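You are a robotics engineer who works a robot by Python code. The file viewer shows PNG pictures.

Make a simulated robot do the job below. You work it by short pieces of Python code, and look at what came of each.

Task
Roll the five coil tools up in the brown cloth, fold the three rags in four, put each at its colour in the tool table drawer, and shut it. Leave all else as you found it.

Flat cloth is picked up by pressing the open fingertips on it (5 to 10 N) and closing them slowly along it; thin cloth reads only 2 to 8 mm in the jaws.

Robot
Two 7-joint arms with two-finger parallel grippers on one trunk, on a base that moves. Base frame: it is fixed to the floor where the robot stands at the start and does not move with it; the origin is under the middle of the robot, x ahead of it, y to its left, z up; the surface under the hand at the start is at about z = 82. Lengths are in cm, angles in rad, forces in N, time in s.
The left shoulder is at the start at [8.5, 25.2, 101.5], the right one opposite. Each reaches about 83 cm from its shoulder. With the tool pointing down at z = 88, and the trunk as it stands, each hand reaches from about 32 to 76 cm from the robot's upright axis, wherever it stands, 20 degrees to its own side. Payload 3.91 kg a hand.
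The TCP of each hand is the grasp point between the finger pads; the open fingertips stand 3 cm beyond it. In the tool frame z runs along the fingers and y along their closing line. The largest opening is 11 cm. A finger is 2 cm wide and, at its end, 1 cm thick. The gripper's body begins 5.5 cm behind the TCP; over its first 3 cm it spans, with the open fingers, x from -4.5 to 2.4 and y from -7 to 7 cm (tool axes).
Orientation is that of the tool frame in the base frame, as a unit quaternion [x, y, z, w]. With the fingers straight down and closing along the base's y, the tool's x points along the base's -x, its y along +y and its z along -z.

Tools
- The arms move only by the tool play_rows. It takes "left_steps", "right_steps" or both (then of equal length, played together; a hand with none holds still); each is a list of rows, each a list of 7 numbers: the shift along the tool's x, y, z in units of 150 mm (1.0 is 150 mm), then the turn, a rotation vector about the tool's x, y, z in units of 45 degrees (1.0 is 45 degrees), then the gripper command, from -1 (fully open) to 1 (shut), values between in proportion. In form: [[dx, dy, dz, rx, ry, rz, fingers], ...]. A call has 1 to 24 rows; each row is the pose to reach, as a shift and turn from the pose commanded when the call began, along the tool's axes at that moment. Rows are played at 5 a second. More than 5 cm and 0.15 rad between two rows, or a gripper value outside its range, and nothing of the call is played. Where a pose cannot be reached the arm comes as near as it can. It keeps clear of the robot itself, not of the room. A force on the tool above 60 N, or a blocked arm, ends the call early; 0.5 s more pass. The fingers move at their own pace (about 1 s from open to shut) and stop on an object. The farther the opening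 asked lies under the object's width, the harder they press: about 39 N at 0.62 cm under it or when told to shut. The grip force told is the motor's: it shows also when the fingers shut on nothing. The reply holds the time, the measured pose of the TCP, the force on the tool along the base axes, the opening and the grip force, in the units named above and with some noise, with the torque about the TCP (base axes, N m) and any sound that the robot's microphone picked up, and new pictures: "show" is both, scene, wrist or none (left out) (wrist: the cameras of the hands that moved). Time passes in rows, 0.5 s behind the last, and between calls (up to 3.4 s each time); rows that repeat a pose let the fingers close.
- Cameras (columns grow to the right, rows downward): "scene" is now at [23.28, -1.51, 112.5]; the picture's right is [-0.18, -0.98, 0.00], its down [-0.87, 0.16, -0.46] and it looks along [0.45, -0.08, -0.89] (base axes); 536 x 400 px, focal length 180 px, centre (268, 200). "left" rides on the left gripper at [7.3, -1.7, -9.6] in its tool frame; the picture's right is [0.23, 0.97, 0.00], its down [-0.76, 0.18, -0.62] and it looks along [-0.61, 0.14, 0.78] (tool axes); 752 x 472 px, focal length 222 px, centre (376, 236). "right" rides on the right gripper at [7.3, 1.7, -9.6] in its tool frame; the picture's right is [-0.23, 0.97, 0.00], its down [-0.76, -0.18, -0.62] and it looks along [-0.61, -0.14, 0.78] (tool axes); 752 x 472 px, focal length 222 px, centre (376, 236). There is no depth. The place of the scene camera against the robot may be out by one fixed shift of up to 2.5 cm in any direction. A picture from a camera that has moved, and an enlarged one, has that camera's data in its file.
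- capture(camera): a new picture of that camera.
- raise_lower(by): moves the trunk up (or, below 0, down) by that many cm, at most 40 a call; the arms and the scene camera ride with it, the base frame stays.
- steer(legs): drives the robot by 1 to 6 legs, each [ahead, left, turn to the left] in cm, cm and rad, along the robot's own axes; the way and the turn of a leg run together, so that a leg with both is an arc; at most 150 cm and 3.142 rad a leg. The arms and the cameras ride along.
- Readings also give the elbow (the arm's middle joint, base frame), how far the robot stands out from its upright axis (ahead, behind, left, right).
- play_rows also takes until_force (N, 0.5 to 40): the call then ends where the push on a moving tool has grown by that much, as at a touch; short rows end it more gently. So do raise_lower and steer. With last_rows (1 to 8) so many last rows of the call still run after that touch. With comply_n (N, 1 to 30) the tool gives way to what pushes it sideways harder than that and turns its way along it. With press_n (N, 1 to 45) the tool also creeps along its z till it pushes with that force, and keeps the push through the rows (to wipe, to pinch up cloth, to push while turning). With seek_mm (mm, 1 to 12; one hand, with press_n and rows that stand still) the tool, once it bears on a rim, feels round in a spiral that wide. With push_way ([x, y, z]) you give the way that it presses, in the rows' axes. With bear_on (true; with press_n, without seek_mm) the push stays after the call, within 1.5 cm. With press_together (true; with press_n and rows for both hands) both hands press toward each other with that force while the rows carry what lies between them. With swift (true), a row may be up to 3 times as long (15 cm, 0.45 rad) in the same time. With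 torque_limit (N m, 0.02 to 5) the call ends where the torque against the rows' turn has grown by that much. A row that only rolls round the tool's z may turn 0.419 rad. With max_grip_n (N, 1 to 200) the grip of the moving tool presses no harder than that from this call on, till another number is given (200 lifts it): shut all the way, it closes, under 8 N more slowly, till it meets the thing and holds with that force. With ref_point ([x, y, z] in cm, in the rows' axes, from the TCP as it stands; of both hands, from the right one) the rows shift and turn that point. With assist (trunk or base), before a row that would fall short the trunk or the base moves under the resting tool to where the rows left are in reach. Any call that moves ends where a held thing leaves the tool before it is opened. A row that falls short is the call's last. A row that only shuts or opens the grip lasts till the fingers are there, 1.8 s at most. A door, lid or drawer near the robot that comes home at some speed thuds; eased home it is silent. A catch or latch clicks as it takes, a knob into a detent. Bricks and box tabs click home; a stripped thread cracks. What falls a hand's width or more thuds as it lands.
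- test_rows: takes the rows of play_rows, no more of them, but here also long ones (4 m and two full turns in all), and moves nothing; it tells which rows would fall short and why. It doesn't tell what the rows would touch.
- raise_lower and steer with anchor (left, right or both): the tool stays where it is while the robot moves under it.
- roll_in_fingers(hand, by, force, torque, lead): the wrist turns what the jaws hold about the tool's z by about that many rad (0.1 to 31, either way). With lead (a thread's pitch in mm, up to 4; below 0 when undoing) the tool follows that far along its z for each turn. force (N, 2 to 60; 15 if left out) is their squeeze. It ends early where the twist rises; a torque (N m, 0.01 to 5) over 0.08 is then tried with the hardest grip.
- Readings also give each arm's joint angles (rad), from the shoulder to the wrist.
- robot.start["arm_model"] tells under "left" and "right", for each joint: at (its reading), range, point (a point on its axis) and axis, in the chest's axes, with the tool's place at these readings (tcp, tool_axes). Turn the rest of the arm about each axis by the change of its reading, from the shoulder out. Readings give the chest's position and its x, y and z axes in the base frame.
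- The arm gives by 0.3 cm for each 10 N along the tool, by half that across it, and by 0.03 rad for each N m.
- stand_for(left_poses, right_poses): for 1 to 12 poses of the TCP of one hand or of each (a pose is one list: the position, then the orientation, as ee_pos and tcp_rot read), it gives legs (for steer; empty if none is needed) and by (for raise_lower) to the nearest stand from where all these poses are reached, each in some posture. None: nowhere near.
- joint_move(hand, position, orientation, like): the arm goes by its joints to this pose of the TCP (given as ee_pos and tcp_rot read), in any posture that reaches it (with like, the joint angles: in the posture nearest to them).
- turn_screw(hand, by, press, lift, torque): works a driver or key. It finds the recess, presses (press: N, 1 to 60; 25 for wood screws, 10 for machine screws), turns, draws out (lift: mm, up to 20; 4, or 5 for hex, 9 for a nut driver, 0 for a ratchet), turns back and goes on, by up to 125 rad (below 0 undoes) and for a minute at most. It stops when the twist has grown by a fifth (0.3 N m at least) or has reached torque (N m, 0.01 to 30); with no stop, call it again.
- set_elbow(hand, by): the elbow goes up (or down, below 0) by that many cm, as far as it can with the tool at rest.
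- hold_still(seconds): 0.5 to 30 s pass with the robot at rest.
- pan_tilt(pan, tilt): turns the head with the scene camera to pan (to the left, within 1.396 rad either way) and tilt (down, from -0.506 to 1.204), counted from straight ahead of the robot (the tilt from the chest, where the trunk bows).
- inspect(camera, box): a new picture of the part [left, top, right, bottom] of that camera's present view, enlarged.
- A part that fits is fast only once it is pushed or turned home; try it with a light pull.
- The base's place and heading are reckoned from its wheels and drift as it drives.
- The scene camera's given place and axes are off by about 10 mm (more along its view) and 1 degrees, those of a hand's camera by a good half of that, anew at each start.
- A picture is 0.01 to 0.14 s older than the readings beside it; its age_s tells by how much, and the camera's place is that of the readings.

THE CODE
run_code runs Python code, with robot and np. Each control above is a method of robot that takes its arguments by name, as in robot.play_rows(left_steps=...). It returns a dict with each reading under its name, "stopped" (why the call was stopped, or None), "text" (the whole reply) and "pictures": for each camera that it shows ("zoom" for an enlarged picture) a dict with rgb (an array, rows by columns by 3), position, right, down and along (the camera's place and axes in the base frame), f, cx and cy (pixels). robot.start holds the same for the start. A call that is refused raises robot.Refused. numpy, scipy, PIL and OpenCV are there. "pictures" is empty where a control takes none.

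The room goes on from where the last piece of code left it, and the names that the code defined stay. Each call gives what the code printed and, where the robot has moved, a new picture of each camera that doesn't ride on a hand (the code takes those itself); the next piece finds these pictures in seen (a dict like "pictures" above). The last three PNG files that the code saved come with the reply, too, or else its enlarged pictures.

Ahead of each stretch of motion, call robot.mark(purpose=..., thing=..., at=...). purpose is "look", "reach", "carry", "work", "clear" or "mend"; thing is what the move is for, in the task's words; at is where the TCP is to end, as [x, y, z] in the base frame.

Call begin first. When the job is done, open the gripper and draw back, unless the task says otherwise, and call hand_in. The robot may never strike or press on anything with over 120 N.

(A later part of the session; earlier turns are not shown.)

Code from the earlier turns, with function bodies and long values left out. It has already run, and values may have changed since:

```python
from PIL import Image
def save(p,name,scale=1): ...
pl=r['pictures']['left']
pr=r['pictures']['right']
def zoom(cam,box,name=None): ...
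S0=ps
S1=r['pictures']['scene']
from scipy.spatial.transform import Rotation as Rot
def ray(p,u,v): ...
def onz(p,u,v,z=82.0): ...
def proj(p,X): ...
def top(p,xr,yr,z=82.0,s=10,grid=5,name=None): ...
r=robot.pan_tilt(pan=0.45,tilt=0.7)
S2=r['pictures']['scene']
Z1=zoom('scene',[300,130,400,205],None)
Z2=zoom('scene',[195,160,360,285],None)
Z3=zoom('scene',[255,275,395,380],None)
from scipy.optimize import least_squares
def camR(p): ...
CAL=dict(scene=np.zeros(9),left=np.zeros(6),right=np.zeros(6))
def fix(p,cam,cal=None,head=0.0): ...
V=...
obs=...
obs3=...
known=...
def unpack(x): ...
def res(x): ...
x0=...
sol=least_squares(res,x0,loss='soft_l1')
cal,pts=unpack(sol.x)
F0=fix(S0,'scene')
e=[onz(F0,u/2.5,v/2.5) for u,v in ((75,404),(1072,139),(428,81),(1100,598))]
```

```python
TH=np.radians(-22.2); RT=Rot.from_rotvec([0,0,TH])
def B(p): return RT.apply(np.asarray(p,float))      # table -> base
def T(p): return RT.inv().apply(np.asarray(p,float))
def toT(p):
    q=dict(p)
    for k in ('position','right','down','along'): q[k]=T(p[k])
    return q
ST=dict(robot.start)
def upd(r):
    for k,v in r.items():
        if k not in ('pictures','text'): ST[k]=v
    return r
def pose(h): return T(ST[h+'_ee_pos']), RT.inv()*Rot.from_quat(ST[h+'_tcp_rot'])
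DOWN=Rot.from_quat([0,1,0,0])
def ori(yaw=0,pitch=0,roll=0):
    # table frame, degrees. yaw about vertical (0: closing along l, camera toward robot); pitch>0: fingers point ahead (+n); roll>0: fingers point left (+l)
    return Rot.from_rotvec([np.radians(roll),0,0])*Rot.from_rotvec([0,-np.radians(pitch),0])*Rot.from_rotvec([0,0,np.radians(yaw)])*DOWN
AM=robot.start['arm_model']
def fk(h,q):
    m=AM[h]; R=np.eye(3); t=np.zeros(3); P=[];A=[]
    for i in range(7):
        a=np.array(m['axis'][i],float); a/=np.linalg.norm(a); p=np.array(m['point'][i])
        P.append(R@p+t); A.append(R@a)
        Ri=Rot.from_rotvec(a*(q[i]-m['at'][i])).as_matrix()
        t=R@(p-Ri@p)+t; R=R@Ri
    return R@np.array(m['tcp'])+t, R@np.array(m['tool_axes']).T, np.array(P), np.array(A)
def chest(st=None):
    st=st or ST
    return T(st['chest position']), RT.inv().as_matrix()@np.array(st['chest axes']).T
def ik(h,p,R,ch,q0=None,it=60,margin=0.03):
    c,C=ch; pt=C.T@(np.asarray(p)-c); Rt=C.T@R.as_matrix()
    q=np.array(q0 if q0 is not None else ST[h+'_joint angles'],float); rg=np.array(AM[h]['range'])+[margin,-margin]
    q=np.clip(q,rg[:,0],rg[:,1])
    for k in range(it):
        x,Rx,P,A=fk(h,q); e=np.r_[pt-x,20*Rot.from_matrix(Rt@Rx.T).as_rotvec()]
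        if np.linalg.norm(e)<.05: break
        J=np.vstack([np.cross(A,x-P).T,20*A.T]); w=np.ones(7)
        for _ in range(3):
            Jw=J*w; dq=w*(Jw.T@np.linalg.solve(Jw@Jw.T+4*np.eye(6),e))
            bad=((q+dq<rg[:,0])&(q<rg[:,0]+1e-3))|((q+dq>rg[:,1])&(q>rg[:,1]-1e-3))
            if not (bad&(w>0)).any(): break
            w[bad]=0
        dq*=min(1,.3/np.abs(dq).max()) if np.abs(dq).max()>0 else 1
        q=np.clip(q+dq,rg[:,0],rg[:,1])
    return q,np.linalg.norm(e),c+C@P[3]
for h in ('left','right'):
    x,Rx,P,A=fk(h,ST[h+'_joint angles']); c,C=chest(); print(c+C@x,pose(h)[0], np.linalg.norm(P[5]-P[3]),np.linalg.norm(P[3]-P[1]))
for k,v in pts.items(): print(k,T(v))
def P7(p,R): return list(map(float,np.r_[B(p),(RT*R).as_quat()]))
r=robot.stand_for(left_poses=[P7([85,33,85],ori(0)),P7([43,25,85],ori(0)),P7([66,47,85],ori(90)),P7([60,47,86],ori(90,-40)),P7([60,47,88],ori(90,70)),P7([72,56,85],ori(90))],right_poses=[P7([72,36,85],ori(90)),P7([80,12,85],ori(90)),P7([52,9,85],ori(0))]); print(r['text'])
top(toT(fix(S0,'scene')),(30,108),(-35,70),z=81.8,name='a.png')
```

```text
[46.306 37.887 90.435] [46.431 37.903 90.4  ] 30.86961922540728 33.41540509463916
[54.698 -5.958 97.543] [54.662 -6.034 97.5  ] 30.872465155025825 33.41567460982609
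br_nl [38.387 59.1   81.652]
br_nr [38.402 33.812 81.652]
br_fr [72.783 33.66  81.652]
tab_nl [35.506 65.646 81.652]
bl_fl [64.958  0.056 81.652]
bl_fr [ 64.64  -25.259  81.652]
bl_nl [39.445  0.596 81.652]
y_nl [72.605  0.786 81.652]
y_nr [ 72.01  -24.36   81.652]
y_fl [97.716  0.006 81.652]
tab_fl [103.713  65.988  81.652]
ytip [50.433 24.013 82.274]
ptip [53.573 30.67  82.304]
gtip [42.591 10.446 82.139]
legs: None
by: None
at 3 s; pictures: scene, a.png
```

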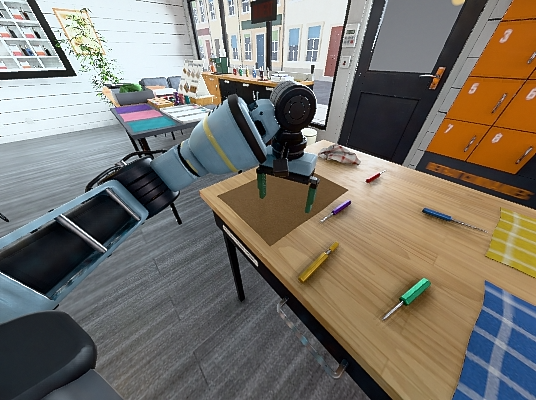

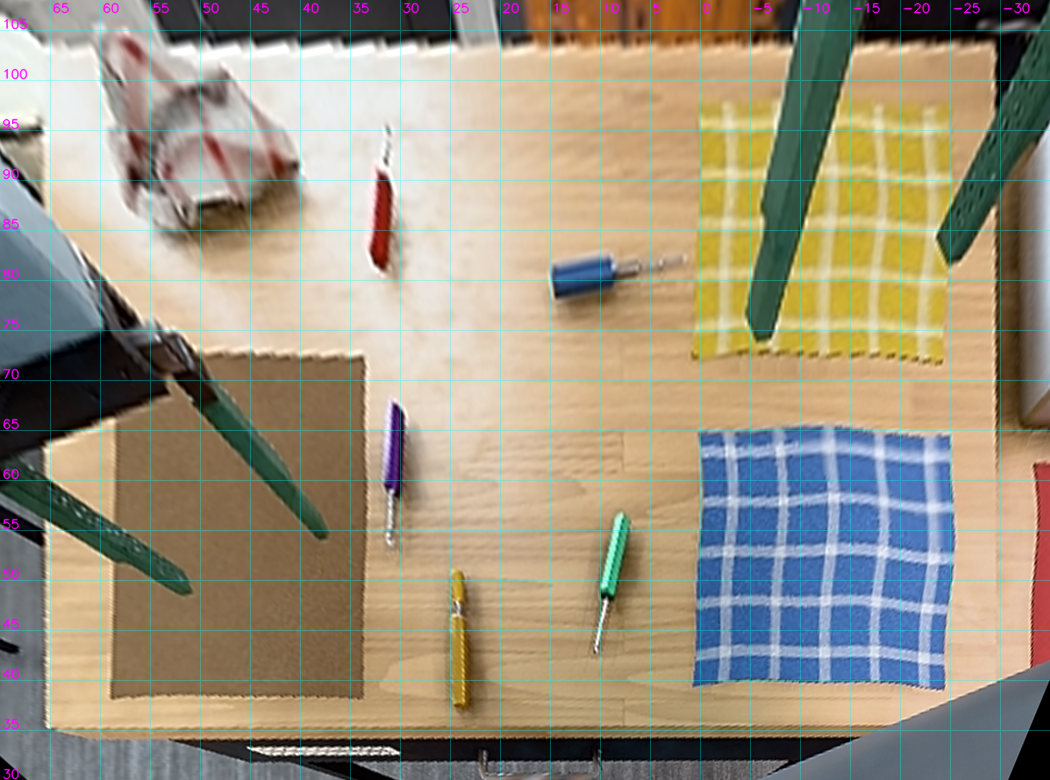

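```python
def sf(L=None,R_=None):
    kw={}
    if L: kw['left_poses']=[P7(*a) for a in L]
    if R_: kw['right_poses']=[P7(*a) for a in R_]
    r=robot.stand_for(**kw); legs=r.get('legs')
    if legs is None: print('none',r['text']); return
    x,y,h=ST['robot x, y, heading']
    for a,b,t in legs:
        if abs(t)>1e-6: da=(a*np.sin(t)-b*(1-np.cos(t)))/t; db=(a*(1-np.cos(t))+b*np.sin(t))/t
        else: da,db=a,b
        x+=da*np.cos(h)-db*np.sin(h); y+=da*np.sin(h)+db*np.cos(h); h+=t
    print(legs,r['by'],'->',T([x,y,0])[:2],np.degrees(h-TH))
sf([([85,32,85],ori(0))])
sf([([95,50,85],ori(0))])
sf([([71,56,85],ori(90))],[([71,36,85],ori(90))])
sf([([71,56,85],ori(-90))],[([71,36,85],ori(90))])
sf([([71,56,85],ori(0))],[([71,36,85],ori(0))])
sf([([60,47,86],ori(90,-40)),([60,47,88],ori(90,70))])
sf([([60,47,86],ori(-90,-40)),([60,47,88],ori(-90,70))])
sf(None,[([60,47,86],ori(90,-40)),([60,47,88],ori(90,70))])
sf([([96,-1,85],ori(0))],[([96,-23,85],ori(0))])
sf([([100,18,85],ori(0))])
sf(None,[([103,18,85],ori(0))])
```

```text
[[22.5, 0.0, 0.0], [0.0, 0.0, -0.524]] 0.0 -> [21.08   8.316] -7.937580023881304
[[37.5, 15.0, 0.0], [0.0, 0.0, -0.524]] 10.0 -> [29.34  27.856] -7.937580023881304
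[[30.0, 7.5, 0.0]] 10.0 -> [25.21  18.086] 22.085408440973836
[[30.0, 7.5, 0.0]] 10.0 -> [25.21  18.086] 22.085408440973836
[[30.0, 7.5, 0.0]] 10.0 -> [25.21  18.086] 22.085408440973836
[[30.0, 7.5, 0.0]] 10.0 -> [25.21  18.086] 22.085408440973836
[[30.0, 7.5, 0.0]] 10.0 -> [25.21  18.086] 22.085408440973836
[[22.5, 22.5, 0.0], [0.0, 0.0, 0.262]] 0.0 -> [12.621 29.166] 37.0969026734014
[[120.0, -52.5, 0.0]] 20.0 -> [131.166  -3.672] 22.085408440973836
[[112.5, -45.0, 0.0]] -20.0 -> [121.396   0.457] 22.085408440973836
[[105.0, 52.5, 0.0]] 10.0 -> [77.787 87.983] 22.085408440973836
at 3 s; pictures: scene
```

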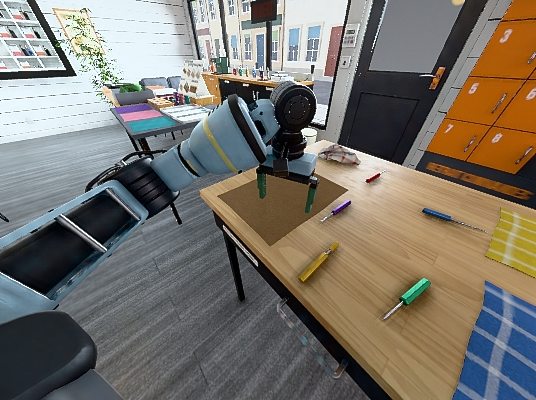

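```python
def brief(r=None):
    if r is not None and r.get('stopped'): print('STOPPED:',r['stopped'])
    for h in ('left','right'):
        p,R=pose(h); M=R.as_matrix()
        print(h[0],'p',np.round(p,2),'z',np.round(M[:,2],2),'y',np.round(M[:,1],2),'w',ST[h+'_width'],'g',ST[h+'_grasp_force'],'F',np.round(T(ST[h+'_force']),1),'q',np.round(ST[h+'_joint angles'],2),'el',np.round(T(ST[h+'_elbow']),0))
    x,y,hd=ST['robot x, y, heading']; print('t',ST['clock'],'base',np.round(T([x,y,0])[:2],1),round(np.degrees(hd-TH),1),'chest',np.round(chest()[0],1),np.round(ST['chest axes'][0],2),ST['trunk travel left (down, up)'])
    if r is not None:
        for line in r['text'].split('\n'):
            if not any(line.startswith(k) for k in ('left_ee','left_tcp','left_force:','left_ft','left_width','left_grasp','left_joint','left_elbow','right_ee','right_tcp','right_force:','right_ft','right_width','right_grasp','right_joint','right_elbow','clock','trunk travel','robot x','stands out','chest ','head pan')): print('  >',line)
def mark(purpose,thing,at): robot.mark(purpose=purpose,thing=thing,at=[float(round(v,1)) for v in B(at)])
mark('reach','the five coil tools',pose('left')[0]+[0,0,12])
r=upd(robot.raise_lower(by=12)); brief(r); print(ST['stands out'])
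```

```text
l p [ 46.34  37.86 102.32] z [ 0.  0. -1.] y [-0.38  0.93  0.  ] w 11.02 g 0.0 F [ 0.1 -0.3  0.1] q [ 1.86  0.46 -1.02  1.45  1.32 -2.01  0.89] el [ 20.  49. 109.]
r p [ 54.79  -6.03 109.48] z [ 0.  0. -1.] y [-0.38  0.93  0.  ] w 11.0 g 0.1 F [-0.1 -0.6 -0.6] q [ 2.07  0.83 -1.13  1.79 -1.45  2.01 -2.14] el [ 47. -33. 115.]
t 5.5 base [ 0.2 -0.1] 22.1 chest [  4.3   1.7 114.2] [ 0.89  0.   -0.46] [-39.5, 11.9]
[62.5, 29.2, 45.6, 55.6]
at 6 s; pictures: scene
```

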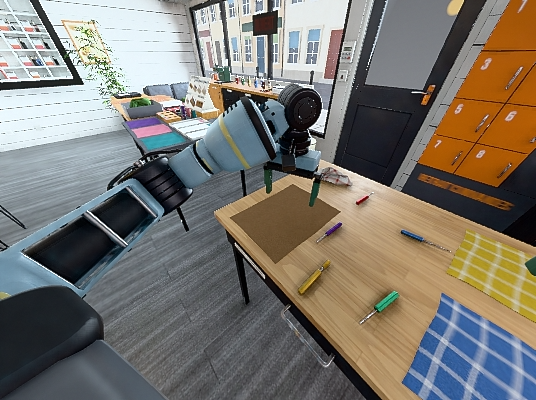

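```python
np.set_printoptions(precision=2)
S3=seen['scene']
def chest_at(n,l,hd=0,dz=0):
    f=4.6-0.18*dz; tilt=np.radians(27.5-0.62*dz)
    Rz=Rot.from_rotvec([0,0,np.radians(hd)])
    return np.array([n,l,0])+Rz.apply([f,0,114.2+dz*.96]), (Rz*Rot.from_rotvec([0,tilt,0])).as_matrix()
QN={'left':np.array([1.5,0.6,-0.6,1.5,1.0,-1.4,0.6]),'right':np.array([1.5,0.6,-0.6,1.5,-1.0,1.4,-2.4])}
def reach(h,p,R,ch,tries=5):
    best=None; rng=np.random.default_rng(0)
    for k in range(tries):
        q0=QN[h]+(rng.normal(size=7)*[.4,.4,.5,.3,.4,.2,1.5] if k else 0)
        q,e,el=ik(h,p,R,ch,q0,it=50)
        if best is None or e<best[1]: best=(q,e,el)
        if e<.1: break
    return best
tests=[('left','yellow',[43,24,85],ori(0)),('left','yellow-15',[43,24,85],ori(0,-15)),('left','purple',[62.5,30.7,85],ori(0)),('left','red',[84,32,85],ori(0,0)),('left','red20',[83,32,85],ori(0,20)),
('right','green',[52,8.5,85],ori(-10)),('right','blue',[79.5,12,85],ori(85)),('right','place',[61,46,86],ori(90)),('left','place-90',[61,46,86],ori(-90)),('left','place90',[61,46,86],ori(90)),
('left','edge',[71,55,85],ori(-90)),('right','edge',[71,38,85],ori(90)),('left','r-45',[62,46,85],ori(-90,-45)),('left','r+70',[57,46,88],ori(-90,70)),('left','r-45b',[56,46,85],ori(-90,-45))]
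for stand in ((12,26,0,0),(14,26,0,0),(12,26,10,0)):
    print(stand); ch=chest_at(*stand)
    for h,nm,p,R in tests:
        q,e,el=reach(h,p,R,ch); print('  ',h,nm,round(e,1),q,np.round(el))
```

```text
(12, 26, 0, 0)
   left yellow 0.0 [ 1.4   0.14 -1.33  2.07  1.03 -1.96  1.74] [45. 53. 94.]
   left yellow-15 0.0 [ 1.39  0.14 -1.25  1.93  1.27 -1.94  1.67] [45. 53. 94.]
   left purple 0.0 [ 1.43  0.2  -1.    1.57  0.92 -1.91  1.07] [46. 55. 95.]
   left red 3.7 [ 1.8  -0.12 -1.04  0.39  0.93 -1.46  0.45] [ 50.  41. 109.]
   left red20 0.0 [ 1.68 -0.03 -0.99  0.71  0.68 -1.35  0.62] [ 50.  48. 103.]
   right green 0.0 [ 1.5   0.76 -1.24  2.15 -1.94  1.72 -1.67] [ 41. -20. 100.]
   right blue 0.0 [ 1.67  0.   -0.67  0.62 -2.52  1.68  2.02] [ 50.   3. 103.]
   right place 1.7 [ 1.86 -0.37 -1.57  0.88 -1.76  1.45  2.83] [ 48.  16. 107.]
   left place-90 0.0 [ 1.46  0.67 -1.04  1.83  1.16 -1.8  -0.58] [42. 70. 99.]
   left place90 0.0 [ 1.28  0.56 -0.78  1.83  0.99 -1.98  2.47] [41. 67. 94.]
   left edge 0.0 [ 1.55  0.65 -1.02  1.36  1.14 -1.7  -1.  ] [ 44.  69. 101.]
   right edge 1.1 [ 1.87 -0.37 -1.57  0.48 -1.71  1.42  2.44] [ 48.  16. 108.]
   left r-45 0.0 [ 1.82  0.39 -1.62  0.99  1.93 -1.98 -0.9 ] [ 49.  61. 106.]
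   left r+70 0.0 [ 1.17  0.93 -1.41  2.41 -0.41 -1.45 -0.05] [33. 76. 96.]
   left r-45b 0.0 [ 1.69  0.55 -1.44  1.37  1.88 -1.98 -0.67] [ 46.  66. 103.]
(14, 26, 0, 0)
   left yellow 0.0 [ 1.42  0.14 -1.38  2.12  1.06 -1.94  1.82] [48. 53. 94.]
   left yellow-15 0.0 [ 1.36  0.14 -1.26  1.99  1.26 -1.95  1.72] [47. 53. 93.]
   left purple 0.0 [ 1.4   0.22 -1.    1.66  0.92 -1.94  1.12] [48. 56. 95.]
   left red 2.3 [ 1.75 -0.19 -0.64  0.36  0.54 -1.54  0.39] [ 52.  41. 110.]
   left red20 0.0 [ 1.62  0.04 -1.    0.91  0.67 -1.42  0.7 ] [ 51.  50. 101.]
   right green 0.0 [ 1.48  0.78 -1.24  2.22 -1.95  1.73 -1.62] [ 42. -21. 100.]
   right blue 0.0 [ 1.57  0.06 -0.66  0.84 -2.52  1.78  2.1 ] [ 51.   1. 100.]
   right place 1.1 [ 1.85 -0.37 -1.57  0.93 -1.77  1.48  2.88] [ 50.  16. 107.]
   left place-90 0.0 [ 1.43  0.7  -1.04  1.92  1.16 -1.81 -0.53] [43. 71. 99.]
   left place90 0.0 [ 1.26  0.59 -0.8   1.92  1.02 -1.97  2.52] [42. 68. 94.]
   left edge 0.0 [ 1.52  0.7  -1.01  1.47  1.15 -1.71 -0.95] [ 45.  71. 101.]
   right edge 0.1 [ 1.84 -0.37 -1.48  0.53 -1.81  1.48  2.48] [ 50.  16. 107.]
   left r-45 0.0 [ 1.78  0.45 -1.55  1.13  1.91 -1.98 -0.82] [ 50.  63. 105.]
   left r+70 0.0 [ 1.14  0.94 -1.43  2.46 -0.45 -1.49 -0.05] [34. 76. 96.]
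   left r-45b 0.0 [ 1.64  0.59 -1.39  1.47  1.87 -1.98 -0.6 ] [ 47.  67. 102.]
(12, 26, 10, 0)
   left yellow 0.0 [ 1.42 -0.02 -1.37  1.93  1.02 -1.95  1.6 ] [41. 53. 94.]
   left yellow-15 0.0 [ 1.44 -0.03 -1.32  1.77  1.26 -1.93  1.54] [42. 53. 95.]
   left purple 0.0 [ 1.5  -0.02 -1.09  1.35  0.9  -1.85  0.95] [43. 54. 97.]
   left red 7.3 [ 1.83 -0.37 -0.73  0.16  0.6  -1.31  0.33] [ 46.  46. 105.]
   left red20 1.7 [ 1.85 -0.37 -1.41  0.22  1.14 -1.06  0.47] [ 45.  42. 108.]
   right green 0.0 [ 1.37  1.   -1.14  2.31 -1.94  1.69 -1.59] [ 43. -21. 102.]
   right blue 0.0 [ 1.48  0.3  -0.59  1.05 -2.46  1.84  2.16] [52. -1. 98.]
   right place 0.0 [ 1.42 -0.36 -0.77  1.03 -2.68  1.91  2.65] [46. 20. 97.]
   left place-90 0.0 [ 1.57  0.43 -1.15  1.64  1.14 -1.78 -0.68] [ 40.  68. 100.]
   left place90 0.0 [ 1.39  0.32 -0.88  1.64  0.92 -1.97  2.35] [39. 65. 95.]
   left edge 0.0 [ 1.67  0.35 -1.13  1.08  1.12 -1.66 -1.12] [ 42.  66. 103.]
   right edge 0.0 [ 1.5  -0.26 -0.57  0.85 -2.77  1.83  2.36] [49. 17. 99.]
   left r-45 0.0 [ 1.92 -0.05 -2.05  0.49  2.19 -1.98 -1.22] [ 47.  53. 108.]
   left r+70 0.0 [ 1.27  0.74 -1.45  2.29 -0.33 -1.35 -0.14] [29. 75. 95.]
   left r-45b 0.0 [ 1.8   0.25 -1.61  1.1   1.91 -1.98 -0.82] [ 44.  63. 105.]
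at 6 s; pictures: none, as the robot has not moved
```

```python
def hd(): return ST['robot x, y, heading'][2]
def sc(p): return toT(fix(p,'scene',head=hd()))
print(onz(sc(S0),483/2.5,610/2.5,0),onz(sc(S2),603/2.5,750/2.5,0),onz(sc(S3),247,303,0))
def leg_to(n,l,h):
    x,y,h0=ST['robot x, y, heading']; t=np.radians(h)+TH-h0
    d=Rot.from_rotvec([0,0,-h0]).apply(B([n,l,0])-[x,y,0])[:2]
    if abs(t)>1e-4: d=np.linalg.solve(np.array([[np.sin(t),-(1-np.cos(t))],[1-np.cos(t),np.sin(t)]])/t,d)
    return [float(d[0]),float(d[1]),float(t)]
lg=leg_to(14,25.5,2); print(lg)
mark('reach','the five coil tools',[72,45,102])
r=upd(robot.steer(legs=[lg])); brief(r); print(ST['stands out'],ST['head pan, tilt'])
r=upd(robot.pan_tilt(pan=0.1,tilt=0.9)); S4=r['pictures']['scene']; print(S4['position'],S4['along'])
save(S4,'s.png',2.5)
top(sc(S4),(30,108),(-35,70),z=81.8,name='a.png')
```

```text
[39.86 61.05  0.  ] [39.5  60.97  0.  ] [39.97 60.45  0.  ]
[18.912632523106087, 22.3202853233837, -0.35055650890285456]
l p [ 69.58  46.26 102.39] z [ 0. -0. -1.] y [-0.06  1.   -0.  ] w 11.02 g 0.0 F [-0.2 -0.3  0.1] q [ 1.86  0.46 -1.02  1.45  1.32 -2.01  0.89] el [ 49.  65. 109.]
r p [ 63.27   1.99 109.59] z [ 0.  0. -1.] y [-0.06  1.    0.  ] w 11.0 g 0.0 F [0.3 0.6 0.6] q [ 2.07  0.83 -1.13  1.79 -1.45  2.01 -2.14] el [ 47. -21. 115.]
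t 8.2 base [13.4 25.6] 3.5 chest [ 18.1  25.7 114.2] [ 0.84 -0.29 -0.46] [-39.6, 11.8]
[62.4, 29.3, 45.5, 55.7] [0.45, 0.7]
[ 42.91  12.49 126.77] [ 0.61 -0.14 -0.78]
at 9 s; pictures: scene, s.png, a.png
```

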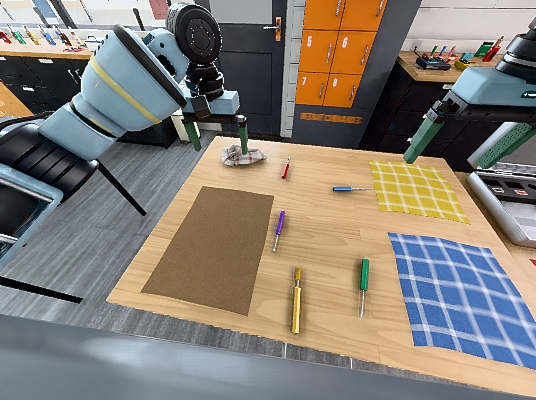

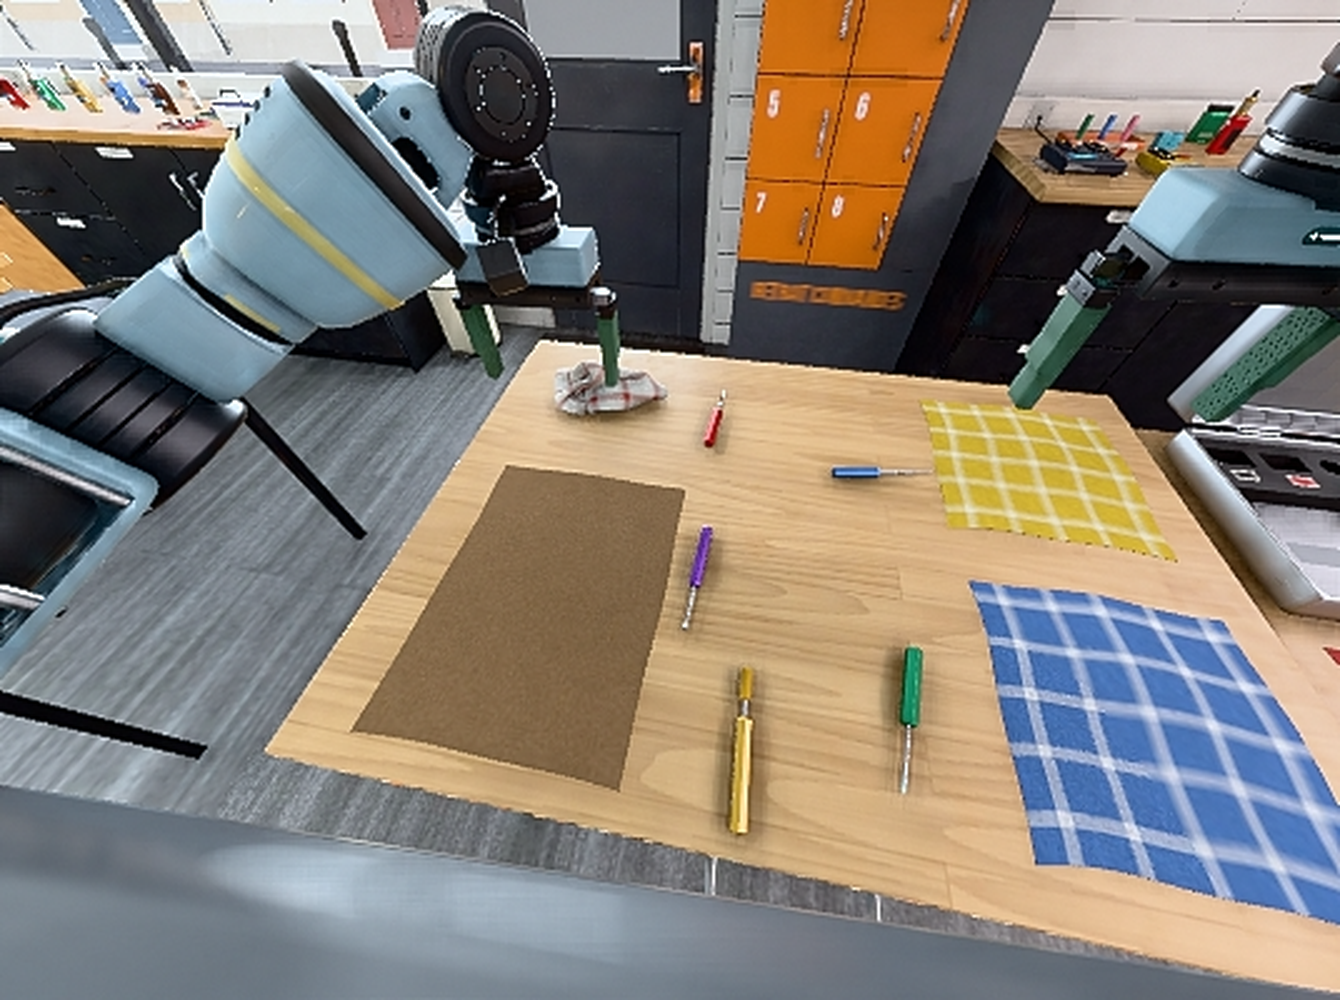

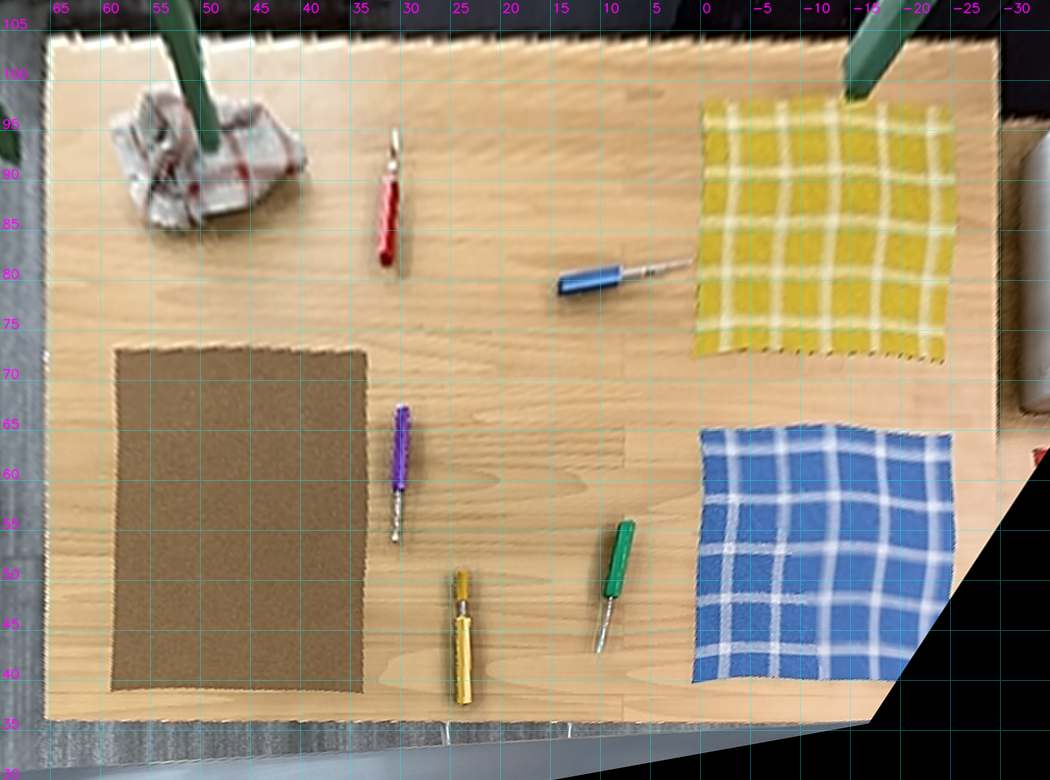

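```python
def zT(center,half,cam='scene',name=None,scale=2):
    # enlarged picture round a table-frame point; half = half width in px of the plain view
    r=robot.capture(camera=cam); p=r['pictures'][cam]; pc=cal_(p,cam)
    u,v=proj(pc,np.array(center,float)); H,W=p['rgb'].shape[:2]; hw=half; hh=half*H/W
    u=np.clip(u,hw,W-hw); v=np.clip(v,hh,H-hh)
    z=zoom(cam,[int(round(u-hw)),int(round(v-hh)),int(round(u+hw)),int(round(v+hh))])
    if name: save(z,name,scale)
    return cal_(z,cam)
def cal_(p,cam): return toT(fix(p,cam,head=hd()))
def cap(cam,name=None,scale=1.6):
    p=robot.capture(camera=cam)['pictures'][cam]
    if name: save(p,name,scale)
    return cal_(p,cam)
tl=dict(yellow=(44,24),green=(50,9),purple=(61,30),blue=(80,8),red=(88,31))
ims=[]
for k,c in tl.items():
    z=zT([*c,82.4],50 if c[0]<70 else 45)
    ims.append(top(z,(c[0]-8,c[0]+8),(c[1]-8,c[1]+8),z=82.4,s=26,grid=2,name='tmp.png'))
ims.append(np.zeros_like(ims[0]))
Image.fromarray(np.vstack([np.hstack(ims[:3]),np.hstack(ims[3:])])).save('a.png')
zT([91,50,84],45,name='b.png')
L1=cap('left'); R1=cap('right')
Image.fromarray(np.vstack([L1['rgb'],R1['rgb']])).save('c.png')
```

```text
at 9 s; pictures: a.png, b.png, c.png
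```

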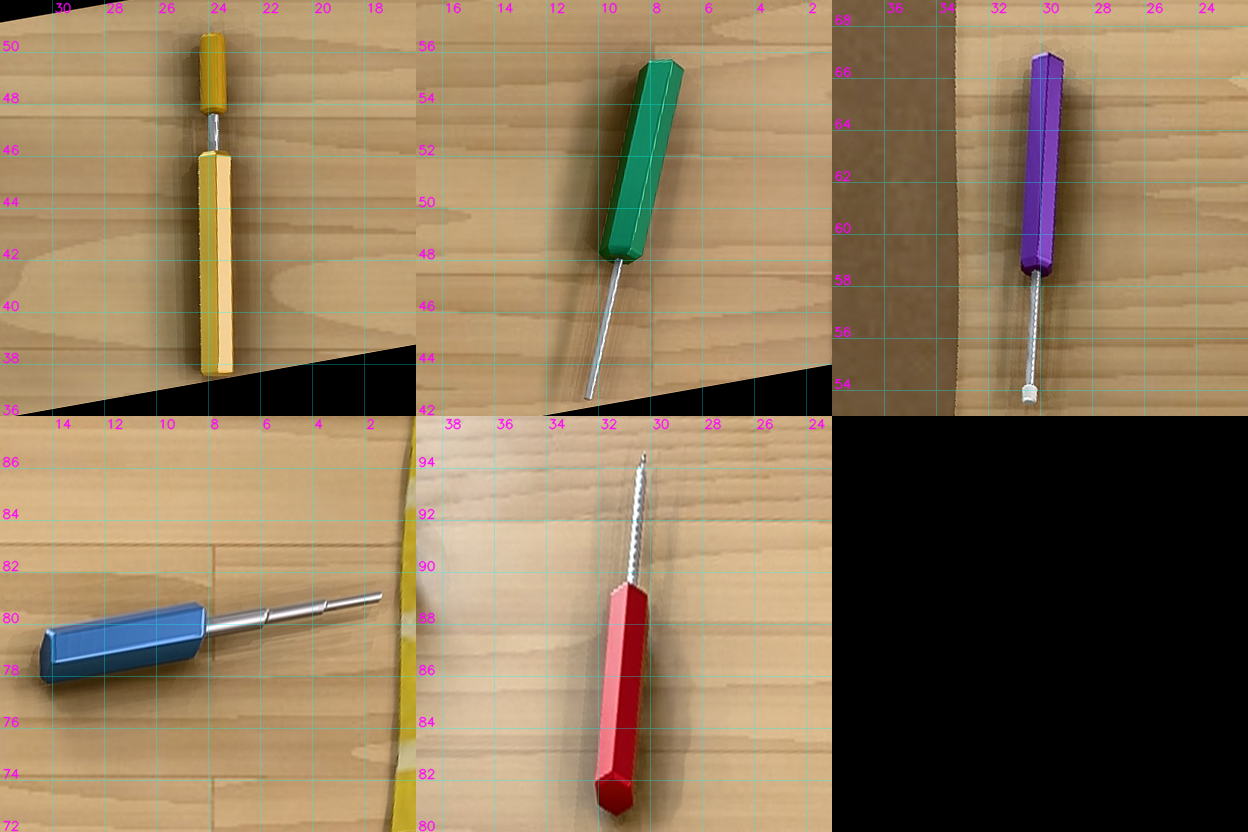

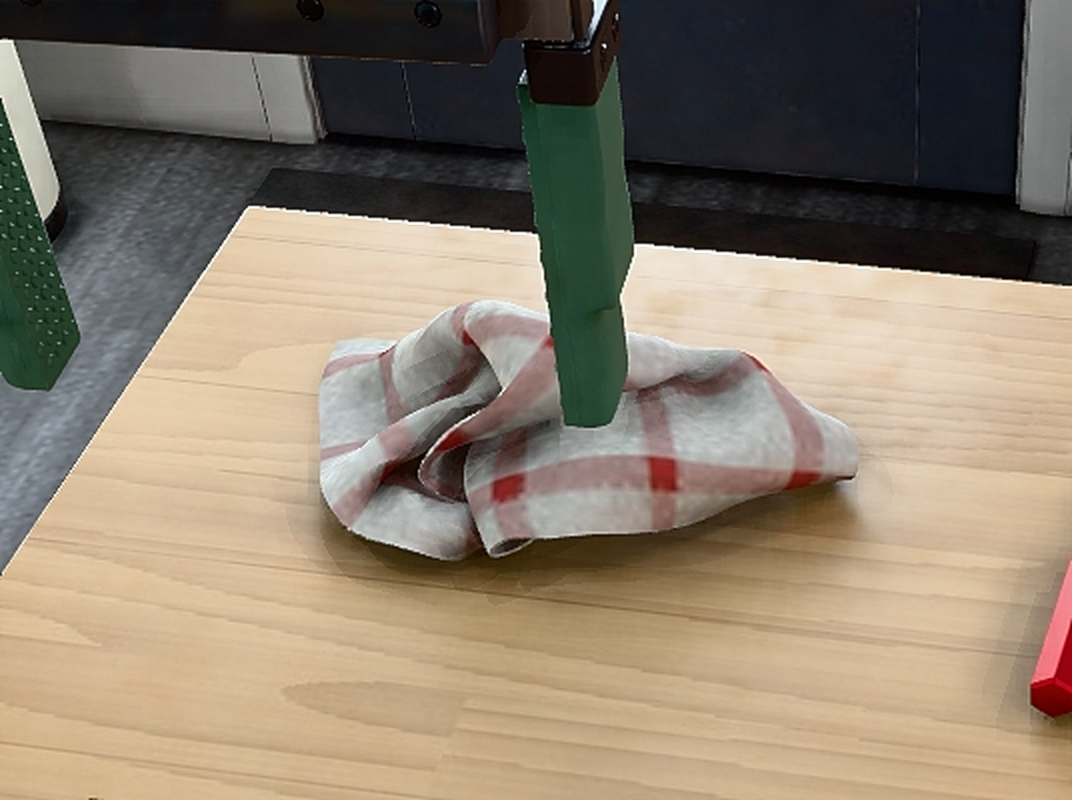

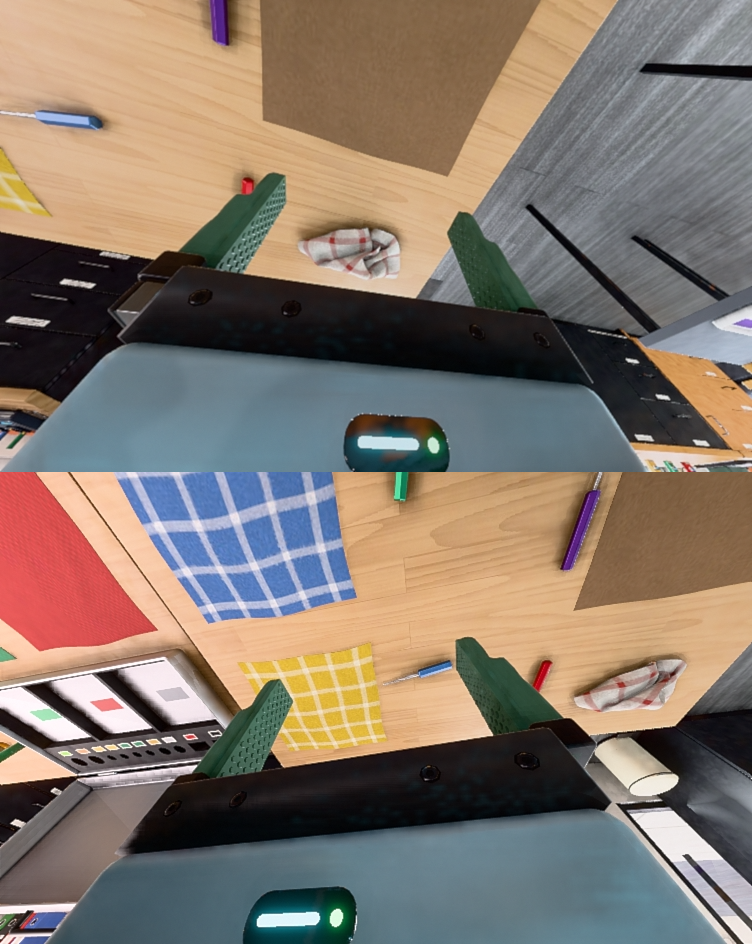

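```python
from scipy.interpolate import CubicHermiteSpline
GW={'left':11.0,'right':11.0}   # last ordered opening
def W(p=None,R=None,w=None,t=None): return dict(p=p,R=R,w=w,t=t)
def plan(h,wps,v=3.6,om=0.125,start=None,N=None):
    p0,R0,w0=start or (*pose(h),GW[h])
    P=[np.array(p0,float)];Rs=[R0];Ws=[w0];D=[]
    for a in wps:
        P.append(np.array(a['p'],float) if a['p'] is not None else P[-1]); Rs.append(a['R'] if a['R'] is not None else Rs[-1]); Ws.append(a['w'] if a['w'] is not None else Ws[-1])
        d=max(np.linalg.norm(P[-1]-P[-2])/v,(Rs[-2].inv()*Rs[-1]).magnitude()/om,0.6)
        D.append(a['t'] if a['t'] else d)
    P=np.array(P); D=np.array(D,float)
    # orientation as a chain of rotation vectors about the middle pose
    Rm=Rs[0]*Rot.from_rotvec((Rs[0].inv()*Rs[-1]).as_rotvec()/2)
    Y=np.hstack([P,np.array([(Rm.inv()*R).as_rotvec() for R in Rs])])
    for k in range(60):
        t=np.r_[0,np.cumsum(D)]; n=max(int(np.ceil(t[-1]-1e-6)),N or 1); t=t*n/t[-1]
        s=np.diff(Y,axis=0)/np.diff(t)[:,None]; d=np.zeros_like(Y)
        for i in range(1,len(t)-1):
            ok=s[i-1]*s[i]>1e-12; d[i,ok]=2*s[i-1,ok]*s[i,ok]/(s[i-1,ok]+s[i,ok])
        d[0]=.6*s[0]; d[-1]=.4*s[-1]
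        y=CubicHermiteSpline(t,Y,d)(np.arange(n+1)); RR=Rm*Rot.from_rotvec(y[:,3:])
        st=np.linalg.norm(np.diff(y[:,:3],axis=0),axis=1)/4.85; an=(RR[:-1].inv()*RR[1:]).magnitude()/0.147
        bad=np.maximum(st,an)
        if bad.max()<=1: break
        for i in np.where(bad>1)[0]:
            j=min(np.searchsorted(t,i+.5)-1,len(D)-1); D[j]*=1.03
    w=np.interp(np.arange(n+1),t,Ws)
    return [(y[i,:3],RR[i],w[i]) for i in range(1,n+1)]
def rows(h,seq):
    p0,R0=pose(h)
    return [[*map(float,R0.inv().apply(p-p0)/15),*map(float,(R0.inv()*R).as_rotvec()/(np.pi/4)),float(np.clip(1-2*w/11,-1,1))] for p,R,w in seq]
def seqs(left,right,sync=True,**k):
    S={}
    for h,a in (('left',left),('right',right)):
        if a is not None: S[h]=plan(h,a,**k) if isinstance(a[0],dict) else list(a)
    n=max(len(s) for s in S.values())
    for h,a in (('left',left),('right',right)):
        if h in S and len(S[h])<n:
            if sync and isinstance(a[0],dict): S[h]=plan(h,a,N=n,**k)
            S[h]=S[h]+[S[h][-1]]*(n-len(S[h]))
    n=max(len(s) for s in S.values())
    for h in S: S[h]=S[h]+[S[h][-1]]*(n-len(S[h]))
    return S,n
def test(left=None,right=None,sync=True,v=3.6,om=.125):
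    S,n=seqs(left,right,sync,v=v,om=om); idx=np.unique(np.linspace(0,n-1,min(n,24)).round().astype(int))
    r=robot.test_rows(**{h+'_steps':rows(h,[S[h][i] for i in idx]) for h in S}); print(n,'rows:',r['text']); return r
def go(left=None,right=None,sync=True,v=3.6,om=.125,quiet=False,**kw):
    S,n=seqs(left,right,sync,v=v,om=om); k=int(np.ceil(n/24)); cuts=np.linspace(0,n,k+1).round().astype(int)
    for a,b in zip(cuts[:-1],cuts[1:]):
        r=upd(robot.play_rows(**{h+'_steps':rows(h,S[h][a:b]) for h in S},**kw))
        for h in S: GW[h]=S[h][b-1][2]
        if r.get('stopped'): break
    if not quiet:
        brief(r); print('rows',n,{h:np.round(pose(h)[0]-S[h][-1][0],2) for h in S})
    return r
ZT=81.8
TOOL=dict(yellow=((42.6,23.75),1.0),green=((51.5,8.45),-12.0),purple=((62.3,29.95),-3.0),blue=((79.2,10.9),-80.0),red=((85.6,31.1),-4.0))
r=test(left=[W([50,28,93],ori(0),6),W([42.6,23.75,89],ori(1),4.5),W([42.6,23.75,85])],right=[W([52,8.4,92],ori(-12),5),W([51.5,8.45,85],w=4.5),W([51.5,8.45,90]),W([62,44,90],ori(-90)),W([62,45,85])])
print({k:v for k,v in r.items() if k!='text'})
```

```text
26 rows: left hand would fall short: row 15, 16 (row 15: the arm would meet the other arm; short by 0.5 cm and 0.0 rad; another posture of the arm reaches the last pose; with assist the robot looks for a place from which the rows are in reach)
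right hand would fall short: row 16, 23, 24 (row 16: the arm would meet the other arm; short by 2.4 cm and 0.105 rad; no clear posture reaches the last pose from here; it does with the base 10.0 cm ahead and 0.0 to the left; it does with the tool turned by [0.244, -0.105, 0.0] rad about the base axes; with assist the robot looks for a place from which the rows are in reach)
{'stopped': None, 'left hand would fall short': 'row 15, 16 (row 15: the arm would meet the other arm; short by 0.5 cm and 0.0 rad; another posture of the arm reaches the last pose; with assist the robot looks for a place from which the rows are in reach)', 'right hand would fall short': 'row 16, 23, 24 (row 16: the arm would meet the other arm; short by 2.4 cm and 0.105 rad; no clear posture reaches the last pose from here; it does with the base 10.0 cm ahead and 0.0 to the left; it does with the tool turned by [0.244, -0.105, 0.0] rad about the base axes; with assist the robot looks for a place from which the rows are in reach)', 'pictures': {}}
at 9 s; pictures: scene
```

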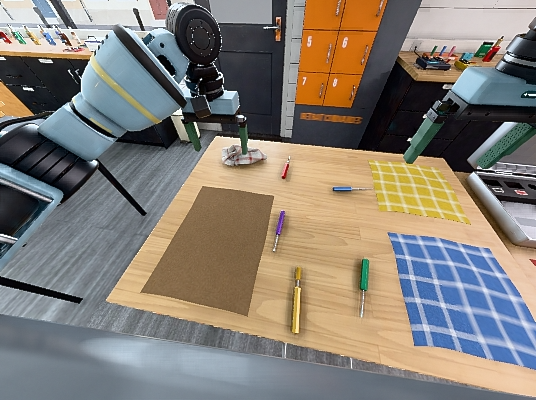

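```python
def ori2(yaw,lean=0): return ori(yaw)*Rot.from_rotvec([0,np.radians(lean),0])
def tip(p,R): return np.asarray(p,float)-3*R.apply([0,0,1])
def TW(p,R,w=None,t=None): return W(tip(p,R),R,w,t)
def ftip(h):
    p,R=pose(h); return p+3*R.apply([0,0,1])
Rg=ori2(-12,16); Rp=ori2(-90,16)
Lw=[W([54,69,100],ori(0),4.5)]
Rw=[TW([53,8,92],Rg,5),TW([51.5,8.45,84.3],Rg,4.5)]
test(left=Lw+[W(t=20)],right=Rw+[TW([51.5,8.45,82],Rg),TW([52,10,87],Rg),TW([61.8,46.5,87],Rp),TW([61.8,47,82],Rp)],sync=False)
mark('reach','green coil tool',tip([51.5,8.45,82],Rg))
r=go(left=Lw,right=Rw)
R2=cap('right','r.png')
print(proj(R2,[51.5,8.45,82.6])*1.6)
top(R2,(42,60),(0,18),z=82.55,s=40,grid=2,name='a.png')
```

```text
28 rows: every row is in reach
l p [ 54.09  68.85 100.14] z [-0.    0.01 -1.  ] y [-0.01  1.    0.01] w 4.46 g 0.1 F [-0.5 -0.7 -0.2] q [ 1.92  1.32 -1.24  1.98  1.62 -1.78  0.6 ] el [ 27.  83. 113.]
r p [52.35  8.25 86.97] z [-0.27  0.06 -0.96] y [ 0.21  0.98 -0.  ] w 4.51 g 0.0 F [ 0.  -0.5  0. ] q [ 1.85  0.87 -1.6   2.08 -1.49  1.5  -1.67] el [ 46. -21. 109.]
t 11.5 base [13.4 25.6] 3.5 chest [ 18.3  25.8 114.2] [ 0.84 -0.29 -0.46] [-39.6, 11.8]
  > left joints allow a turn about the tool's z of: [3.491, -2.269]
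  > right joints allow a turn about the tool's z of: [4.712, -1.222]
rows 8 {'left': array([ 0.09, -0.15,  0.14]), 'right': array([ 0.04, -0.03, -0.21])}
[592.27 298.26]
at 12 s; pictures: scene, r.png, a.png
```

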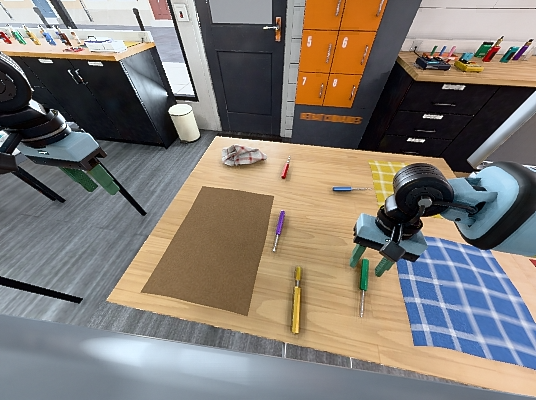

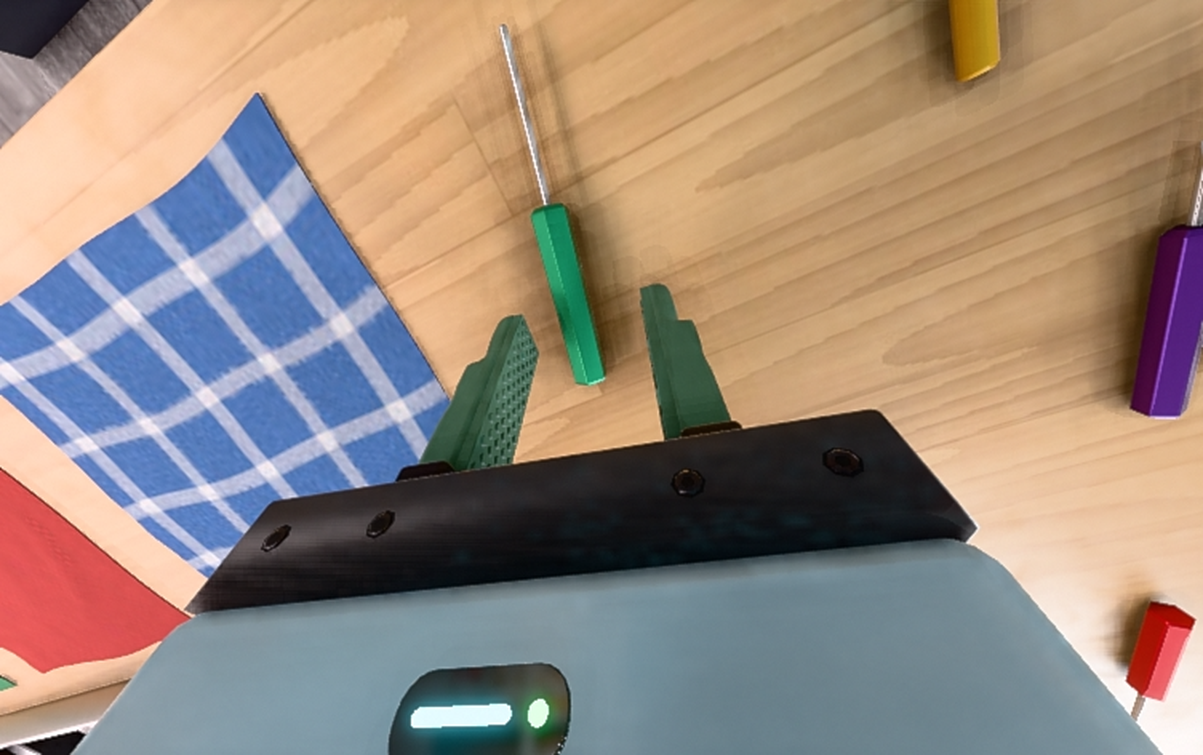

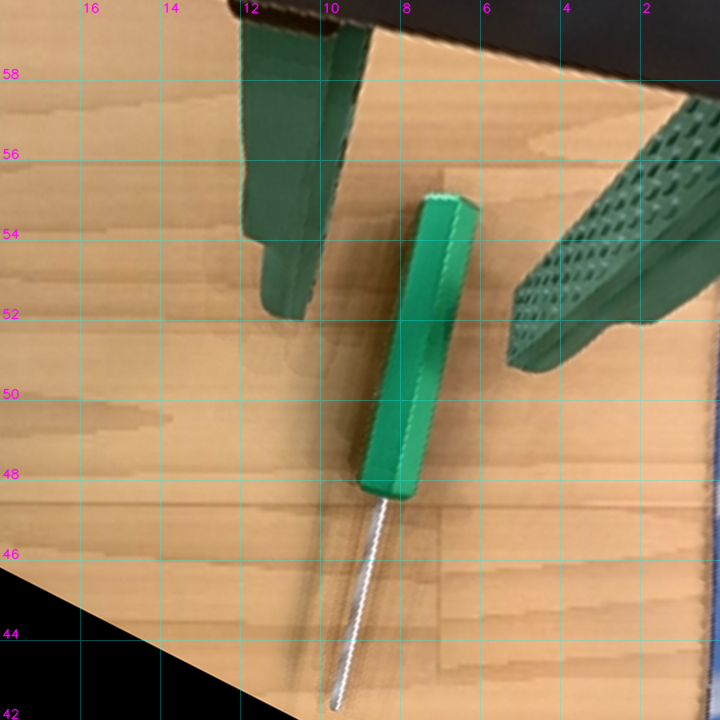

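```python
VIEWS=[]
def keep(cam):
    p=robot.capture(camera=cam)['pictures'][cam]; VIEWS.append(dict(p=p,cam=cam,head=hd(),base=tuple(ST['robot x, y, heading']),pose=pose(cam) if cam!='scene' else None,w=ST.get(cam+'_width'))); return p
keep('right'); keep('left'); keep('scene')
r=go(right=[TW([51.4,8.15,83],Rg,t=2),TW([51.4,8.15,81.0],Rg,t=6)],until_force=3)
print(ftip('right'))
```

```text
STOPPED: stopped in row 6 (right hand): the force on the tool changed by as much as was asked; the commanded pose now lies on the row's line, as far along as the tool got
l p [ 54.1   68.83 100.15] z [-0.    0.01 -1.  ] y [-0.01  1.    0.01] w 4.46 g 0.1 F [-0.3 -1.1  0. ] q [ 1.92  1.32 -1.24  1.98  1.62 -1.78  0.6 ] el [ 28.  83. 113.]
r p [52.08  7.99 85.15] z [-0.27  0.06 -0.96] y [ 0.21  0.98 -0.  ] w 4.51 g 0.0 F [ 0.7 -0.6  0.7] q [ 1.81  0.87 -1.61  2.08 -1.53  1.48 -1.68] el [ 46. -21. 108.]
t 13.3 base [13.4 25.6] 3.5 chest [ 18.2  25.8 114.2] [ 0.84 -0.29 -0.46] [-39.7, 11.8]
  > right joints allow a turn about the tool's z of: [4.712, -1.222]
  > stopped in row 6 (right hand): the force on the tool changed by as much as was asked; the commanded pose now lies on the row's line, as far along as the tool got
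rows 8 {'right': array([-0.13,  0.01,  1.27])}
[51.28  8.16 82.26]
at 13 s; pictures: scene
```

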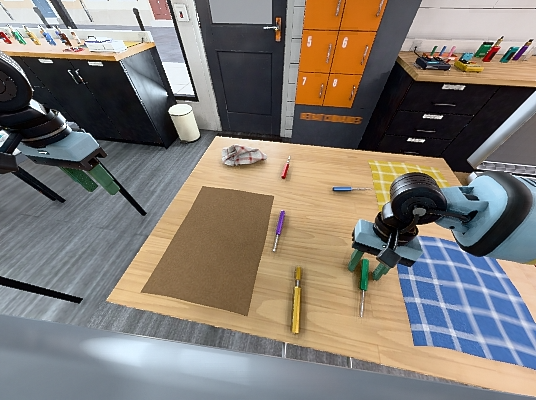

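```python
ZT=82.0
keep('right')
r=go(right=[TW([51.4,8.15,82.4],Rg,3.0,t=1),W(w=0,t=3)],max_grip_n=25)
if ST['right_width']>1.0:
    mark('carry','green coil tool',tip([61.8,45,82.6],Rp))
    r=go(right=[TW([52,9.5,86.5],Rg),TW([61.8,42,86.5],Rp),TW([61.8,45.0,83.6],Rp)])
    keep('right'); R3=cap('right','r.png'); z=zT([60,46,83],50,name='a.png')
```

```text
l p [ 54.11  68.84 100.15] z [-0.    0.01 -1.  ] y [-0.01  1.    0.01] w 4.46 g 0.0 F [-0.3  0.2  0.3] q [ 1.92  1.32 -1.24  1.98  1.62 -1.78  0.6 ] el [ 28.  83. 113.]
r p [52.24  7.92 85.32] z [-0.27  0.06 -0.96] y [0.2  0.98 0.01] w 1.48 g 23.4 F [-0.2  0.1 -0.3] q [ 1.81  0.88 -1.61  2.08 -1.52  1.48 -1.69] el [ 45. -22. 108.]
t 15.4 base [13.4 25.6] 3.5 chest [ 18.3  25.8 114.2] [ 0.84 -0.29 -0.46] [-39.7, 11.8]
  > left_mean force: [0.22, -0.01, 0.01]
  > right_mean force: [-0.02, 0.09, 0.11]
  > right joints allow a turn about the tool's z of: [4.712, -1.222]
rows 4 {'right': array([ 0.03, -0.06,  0.04])}
l p [ 54.12  68.83 100.16] z [-0.    0.01 -1.  ] y [-0.01  1.    0.01] w 4.46 g 0.1 F [-0.4 -0.3 -0.4] q [ 1.92  1.32 -1.24  1.98  1.62 -1.78  0.6 ] el [ 28.  83. 113.]
r p [61.92 44.04 86.33] z [ 0.    0.27 -0.96] y [ 1. -0.  0.] w 1.48 g 23.3 F [ 0.2  0.6 -0.3] q [ 1.86 -0.12 -1.59  1.2  -1.69  1.24 -0.2 ] el [ 53.  10. 107.]
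t 19.1 base [13.4 25.6] 3.5 chest [ 18.2  25.8 114.2] [ 0.84 -0.29 -0.46] [-39.7, 11.8]
  > right joints allow a turn about the tool's z of: [3.316, -2.793]
rows 16 {'right': array([ 0.12, -0.13, -0.15])}
at 19 s; pictures: scene, r.png, a.png
```

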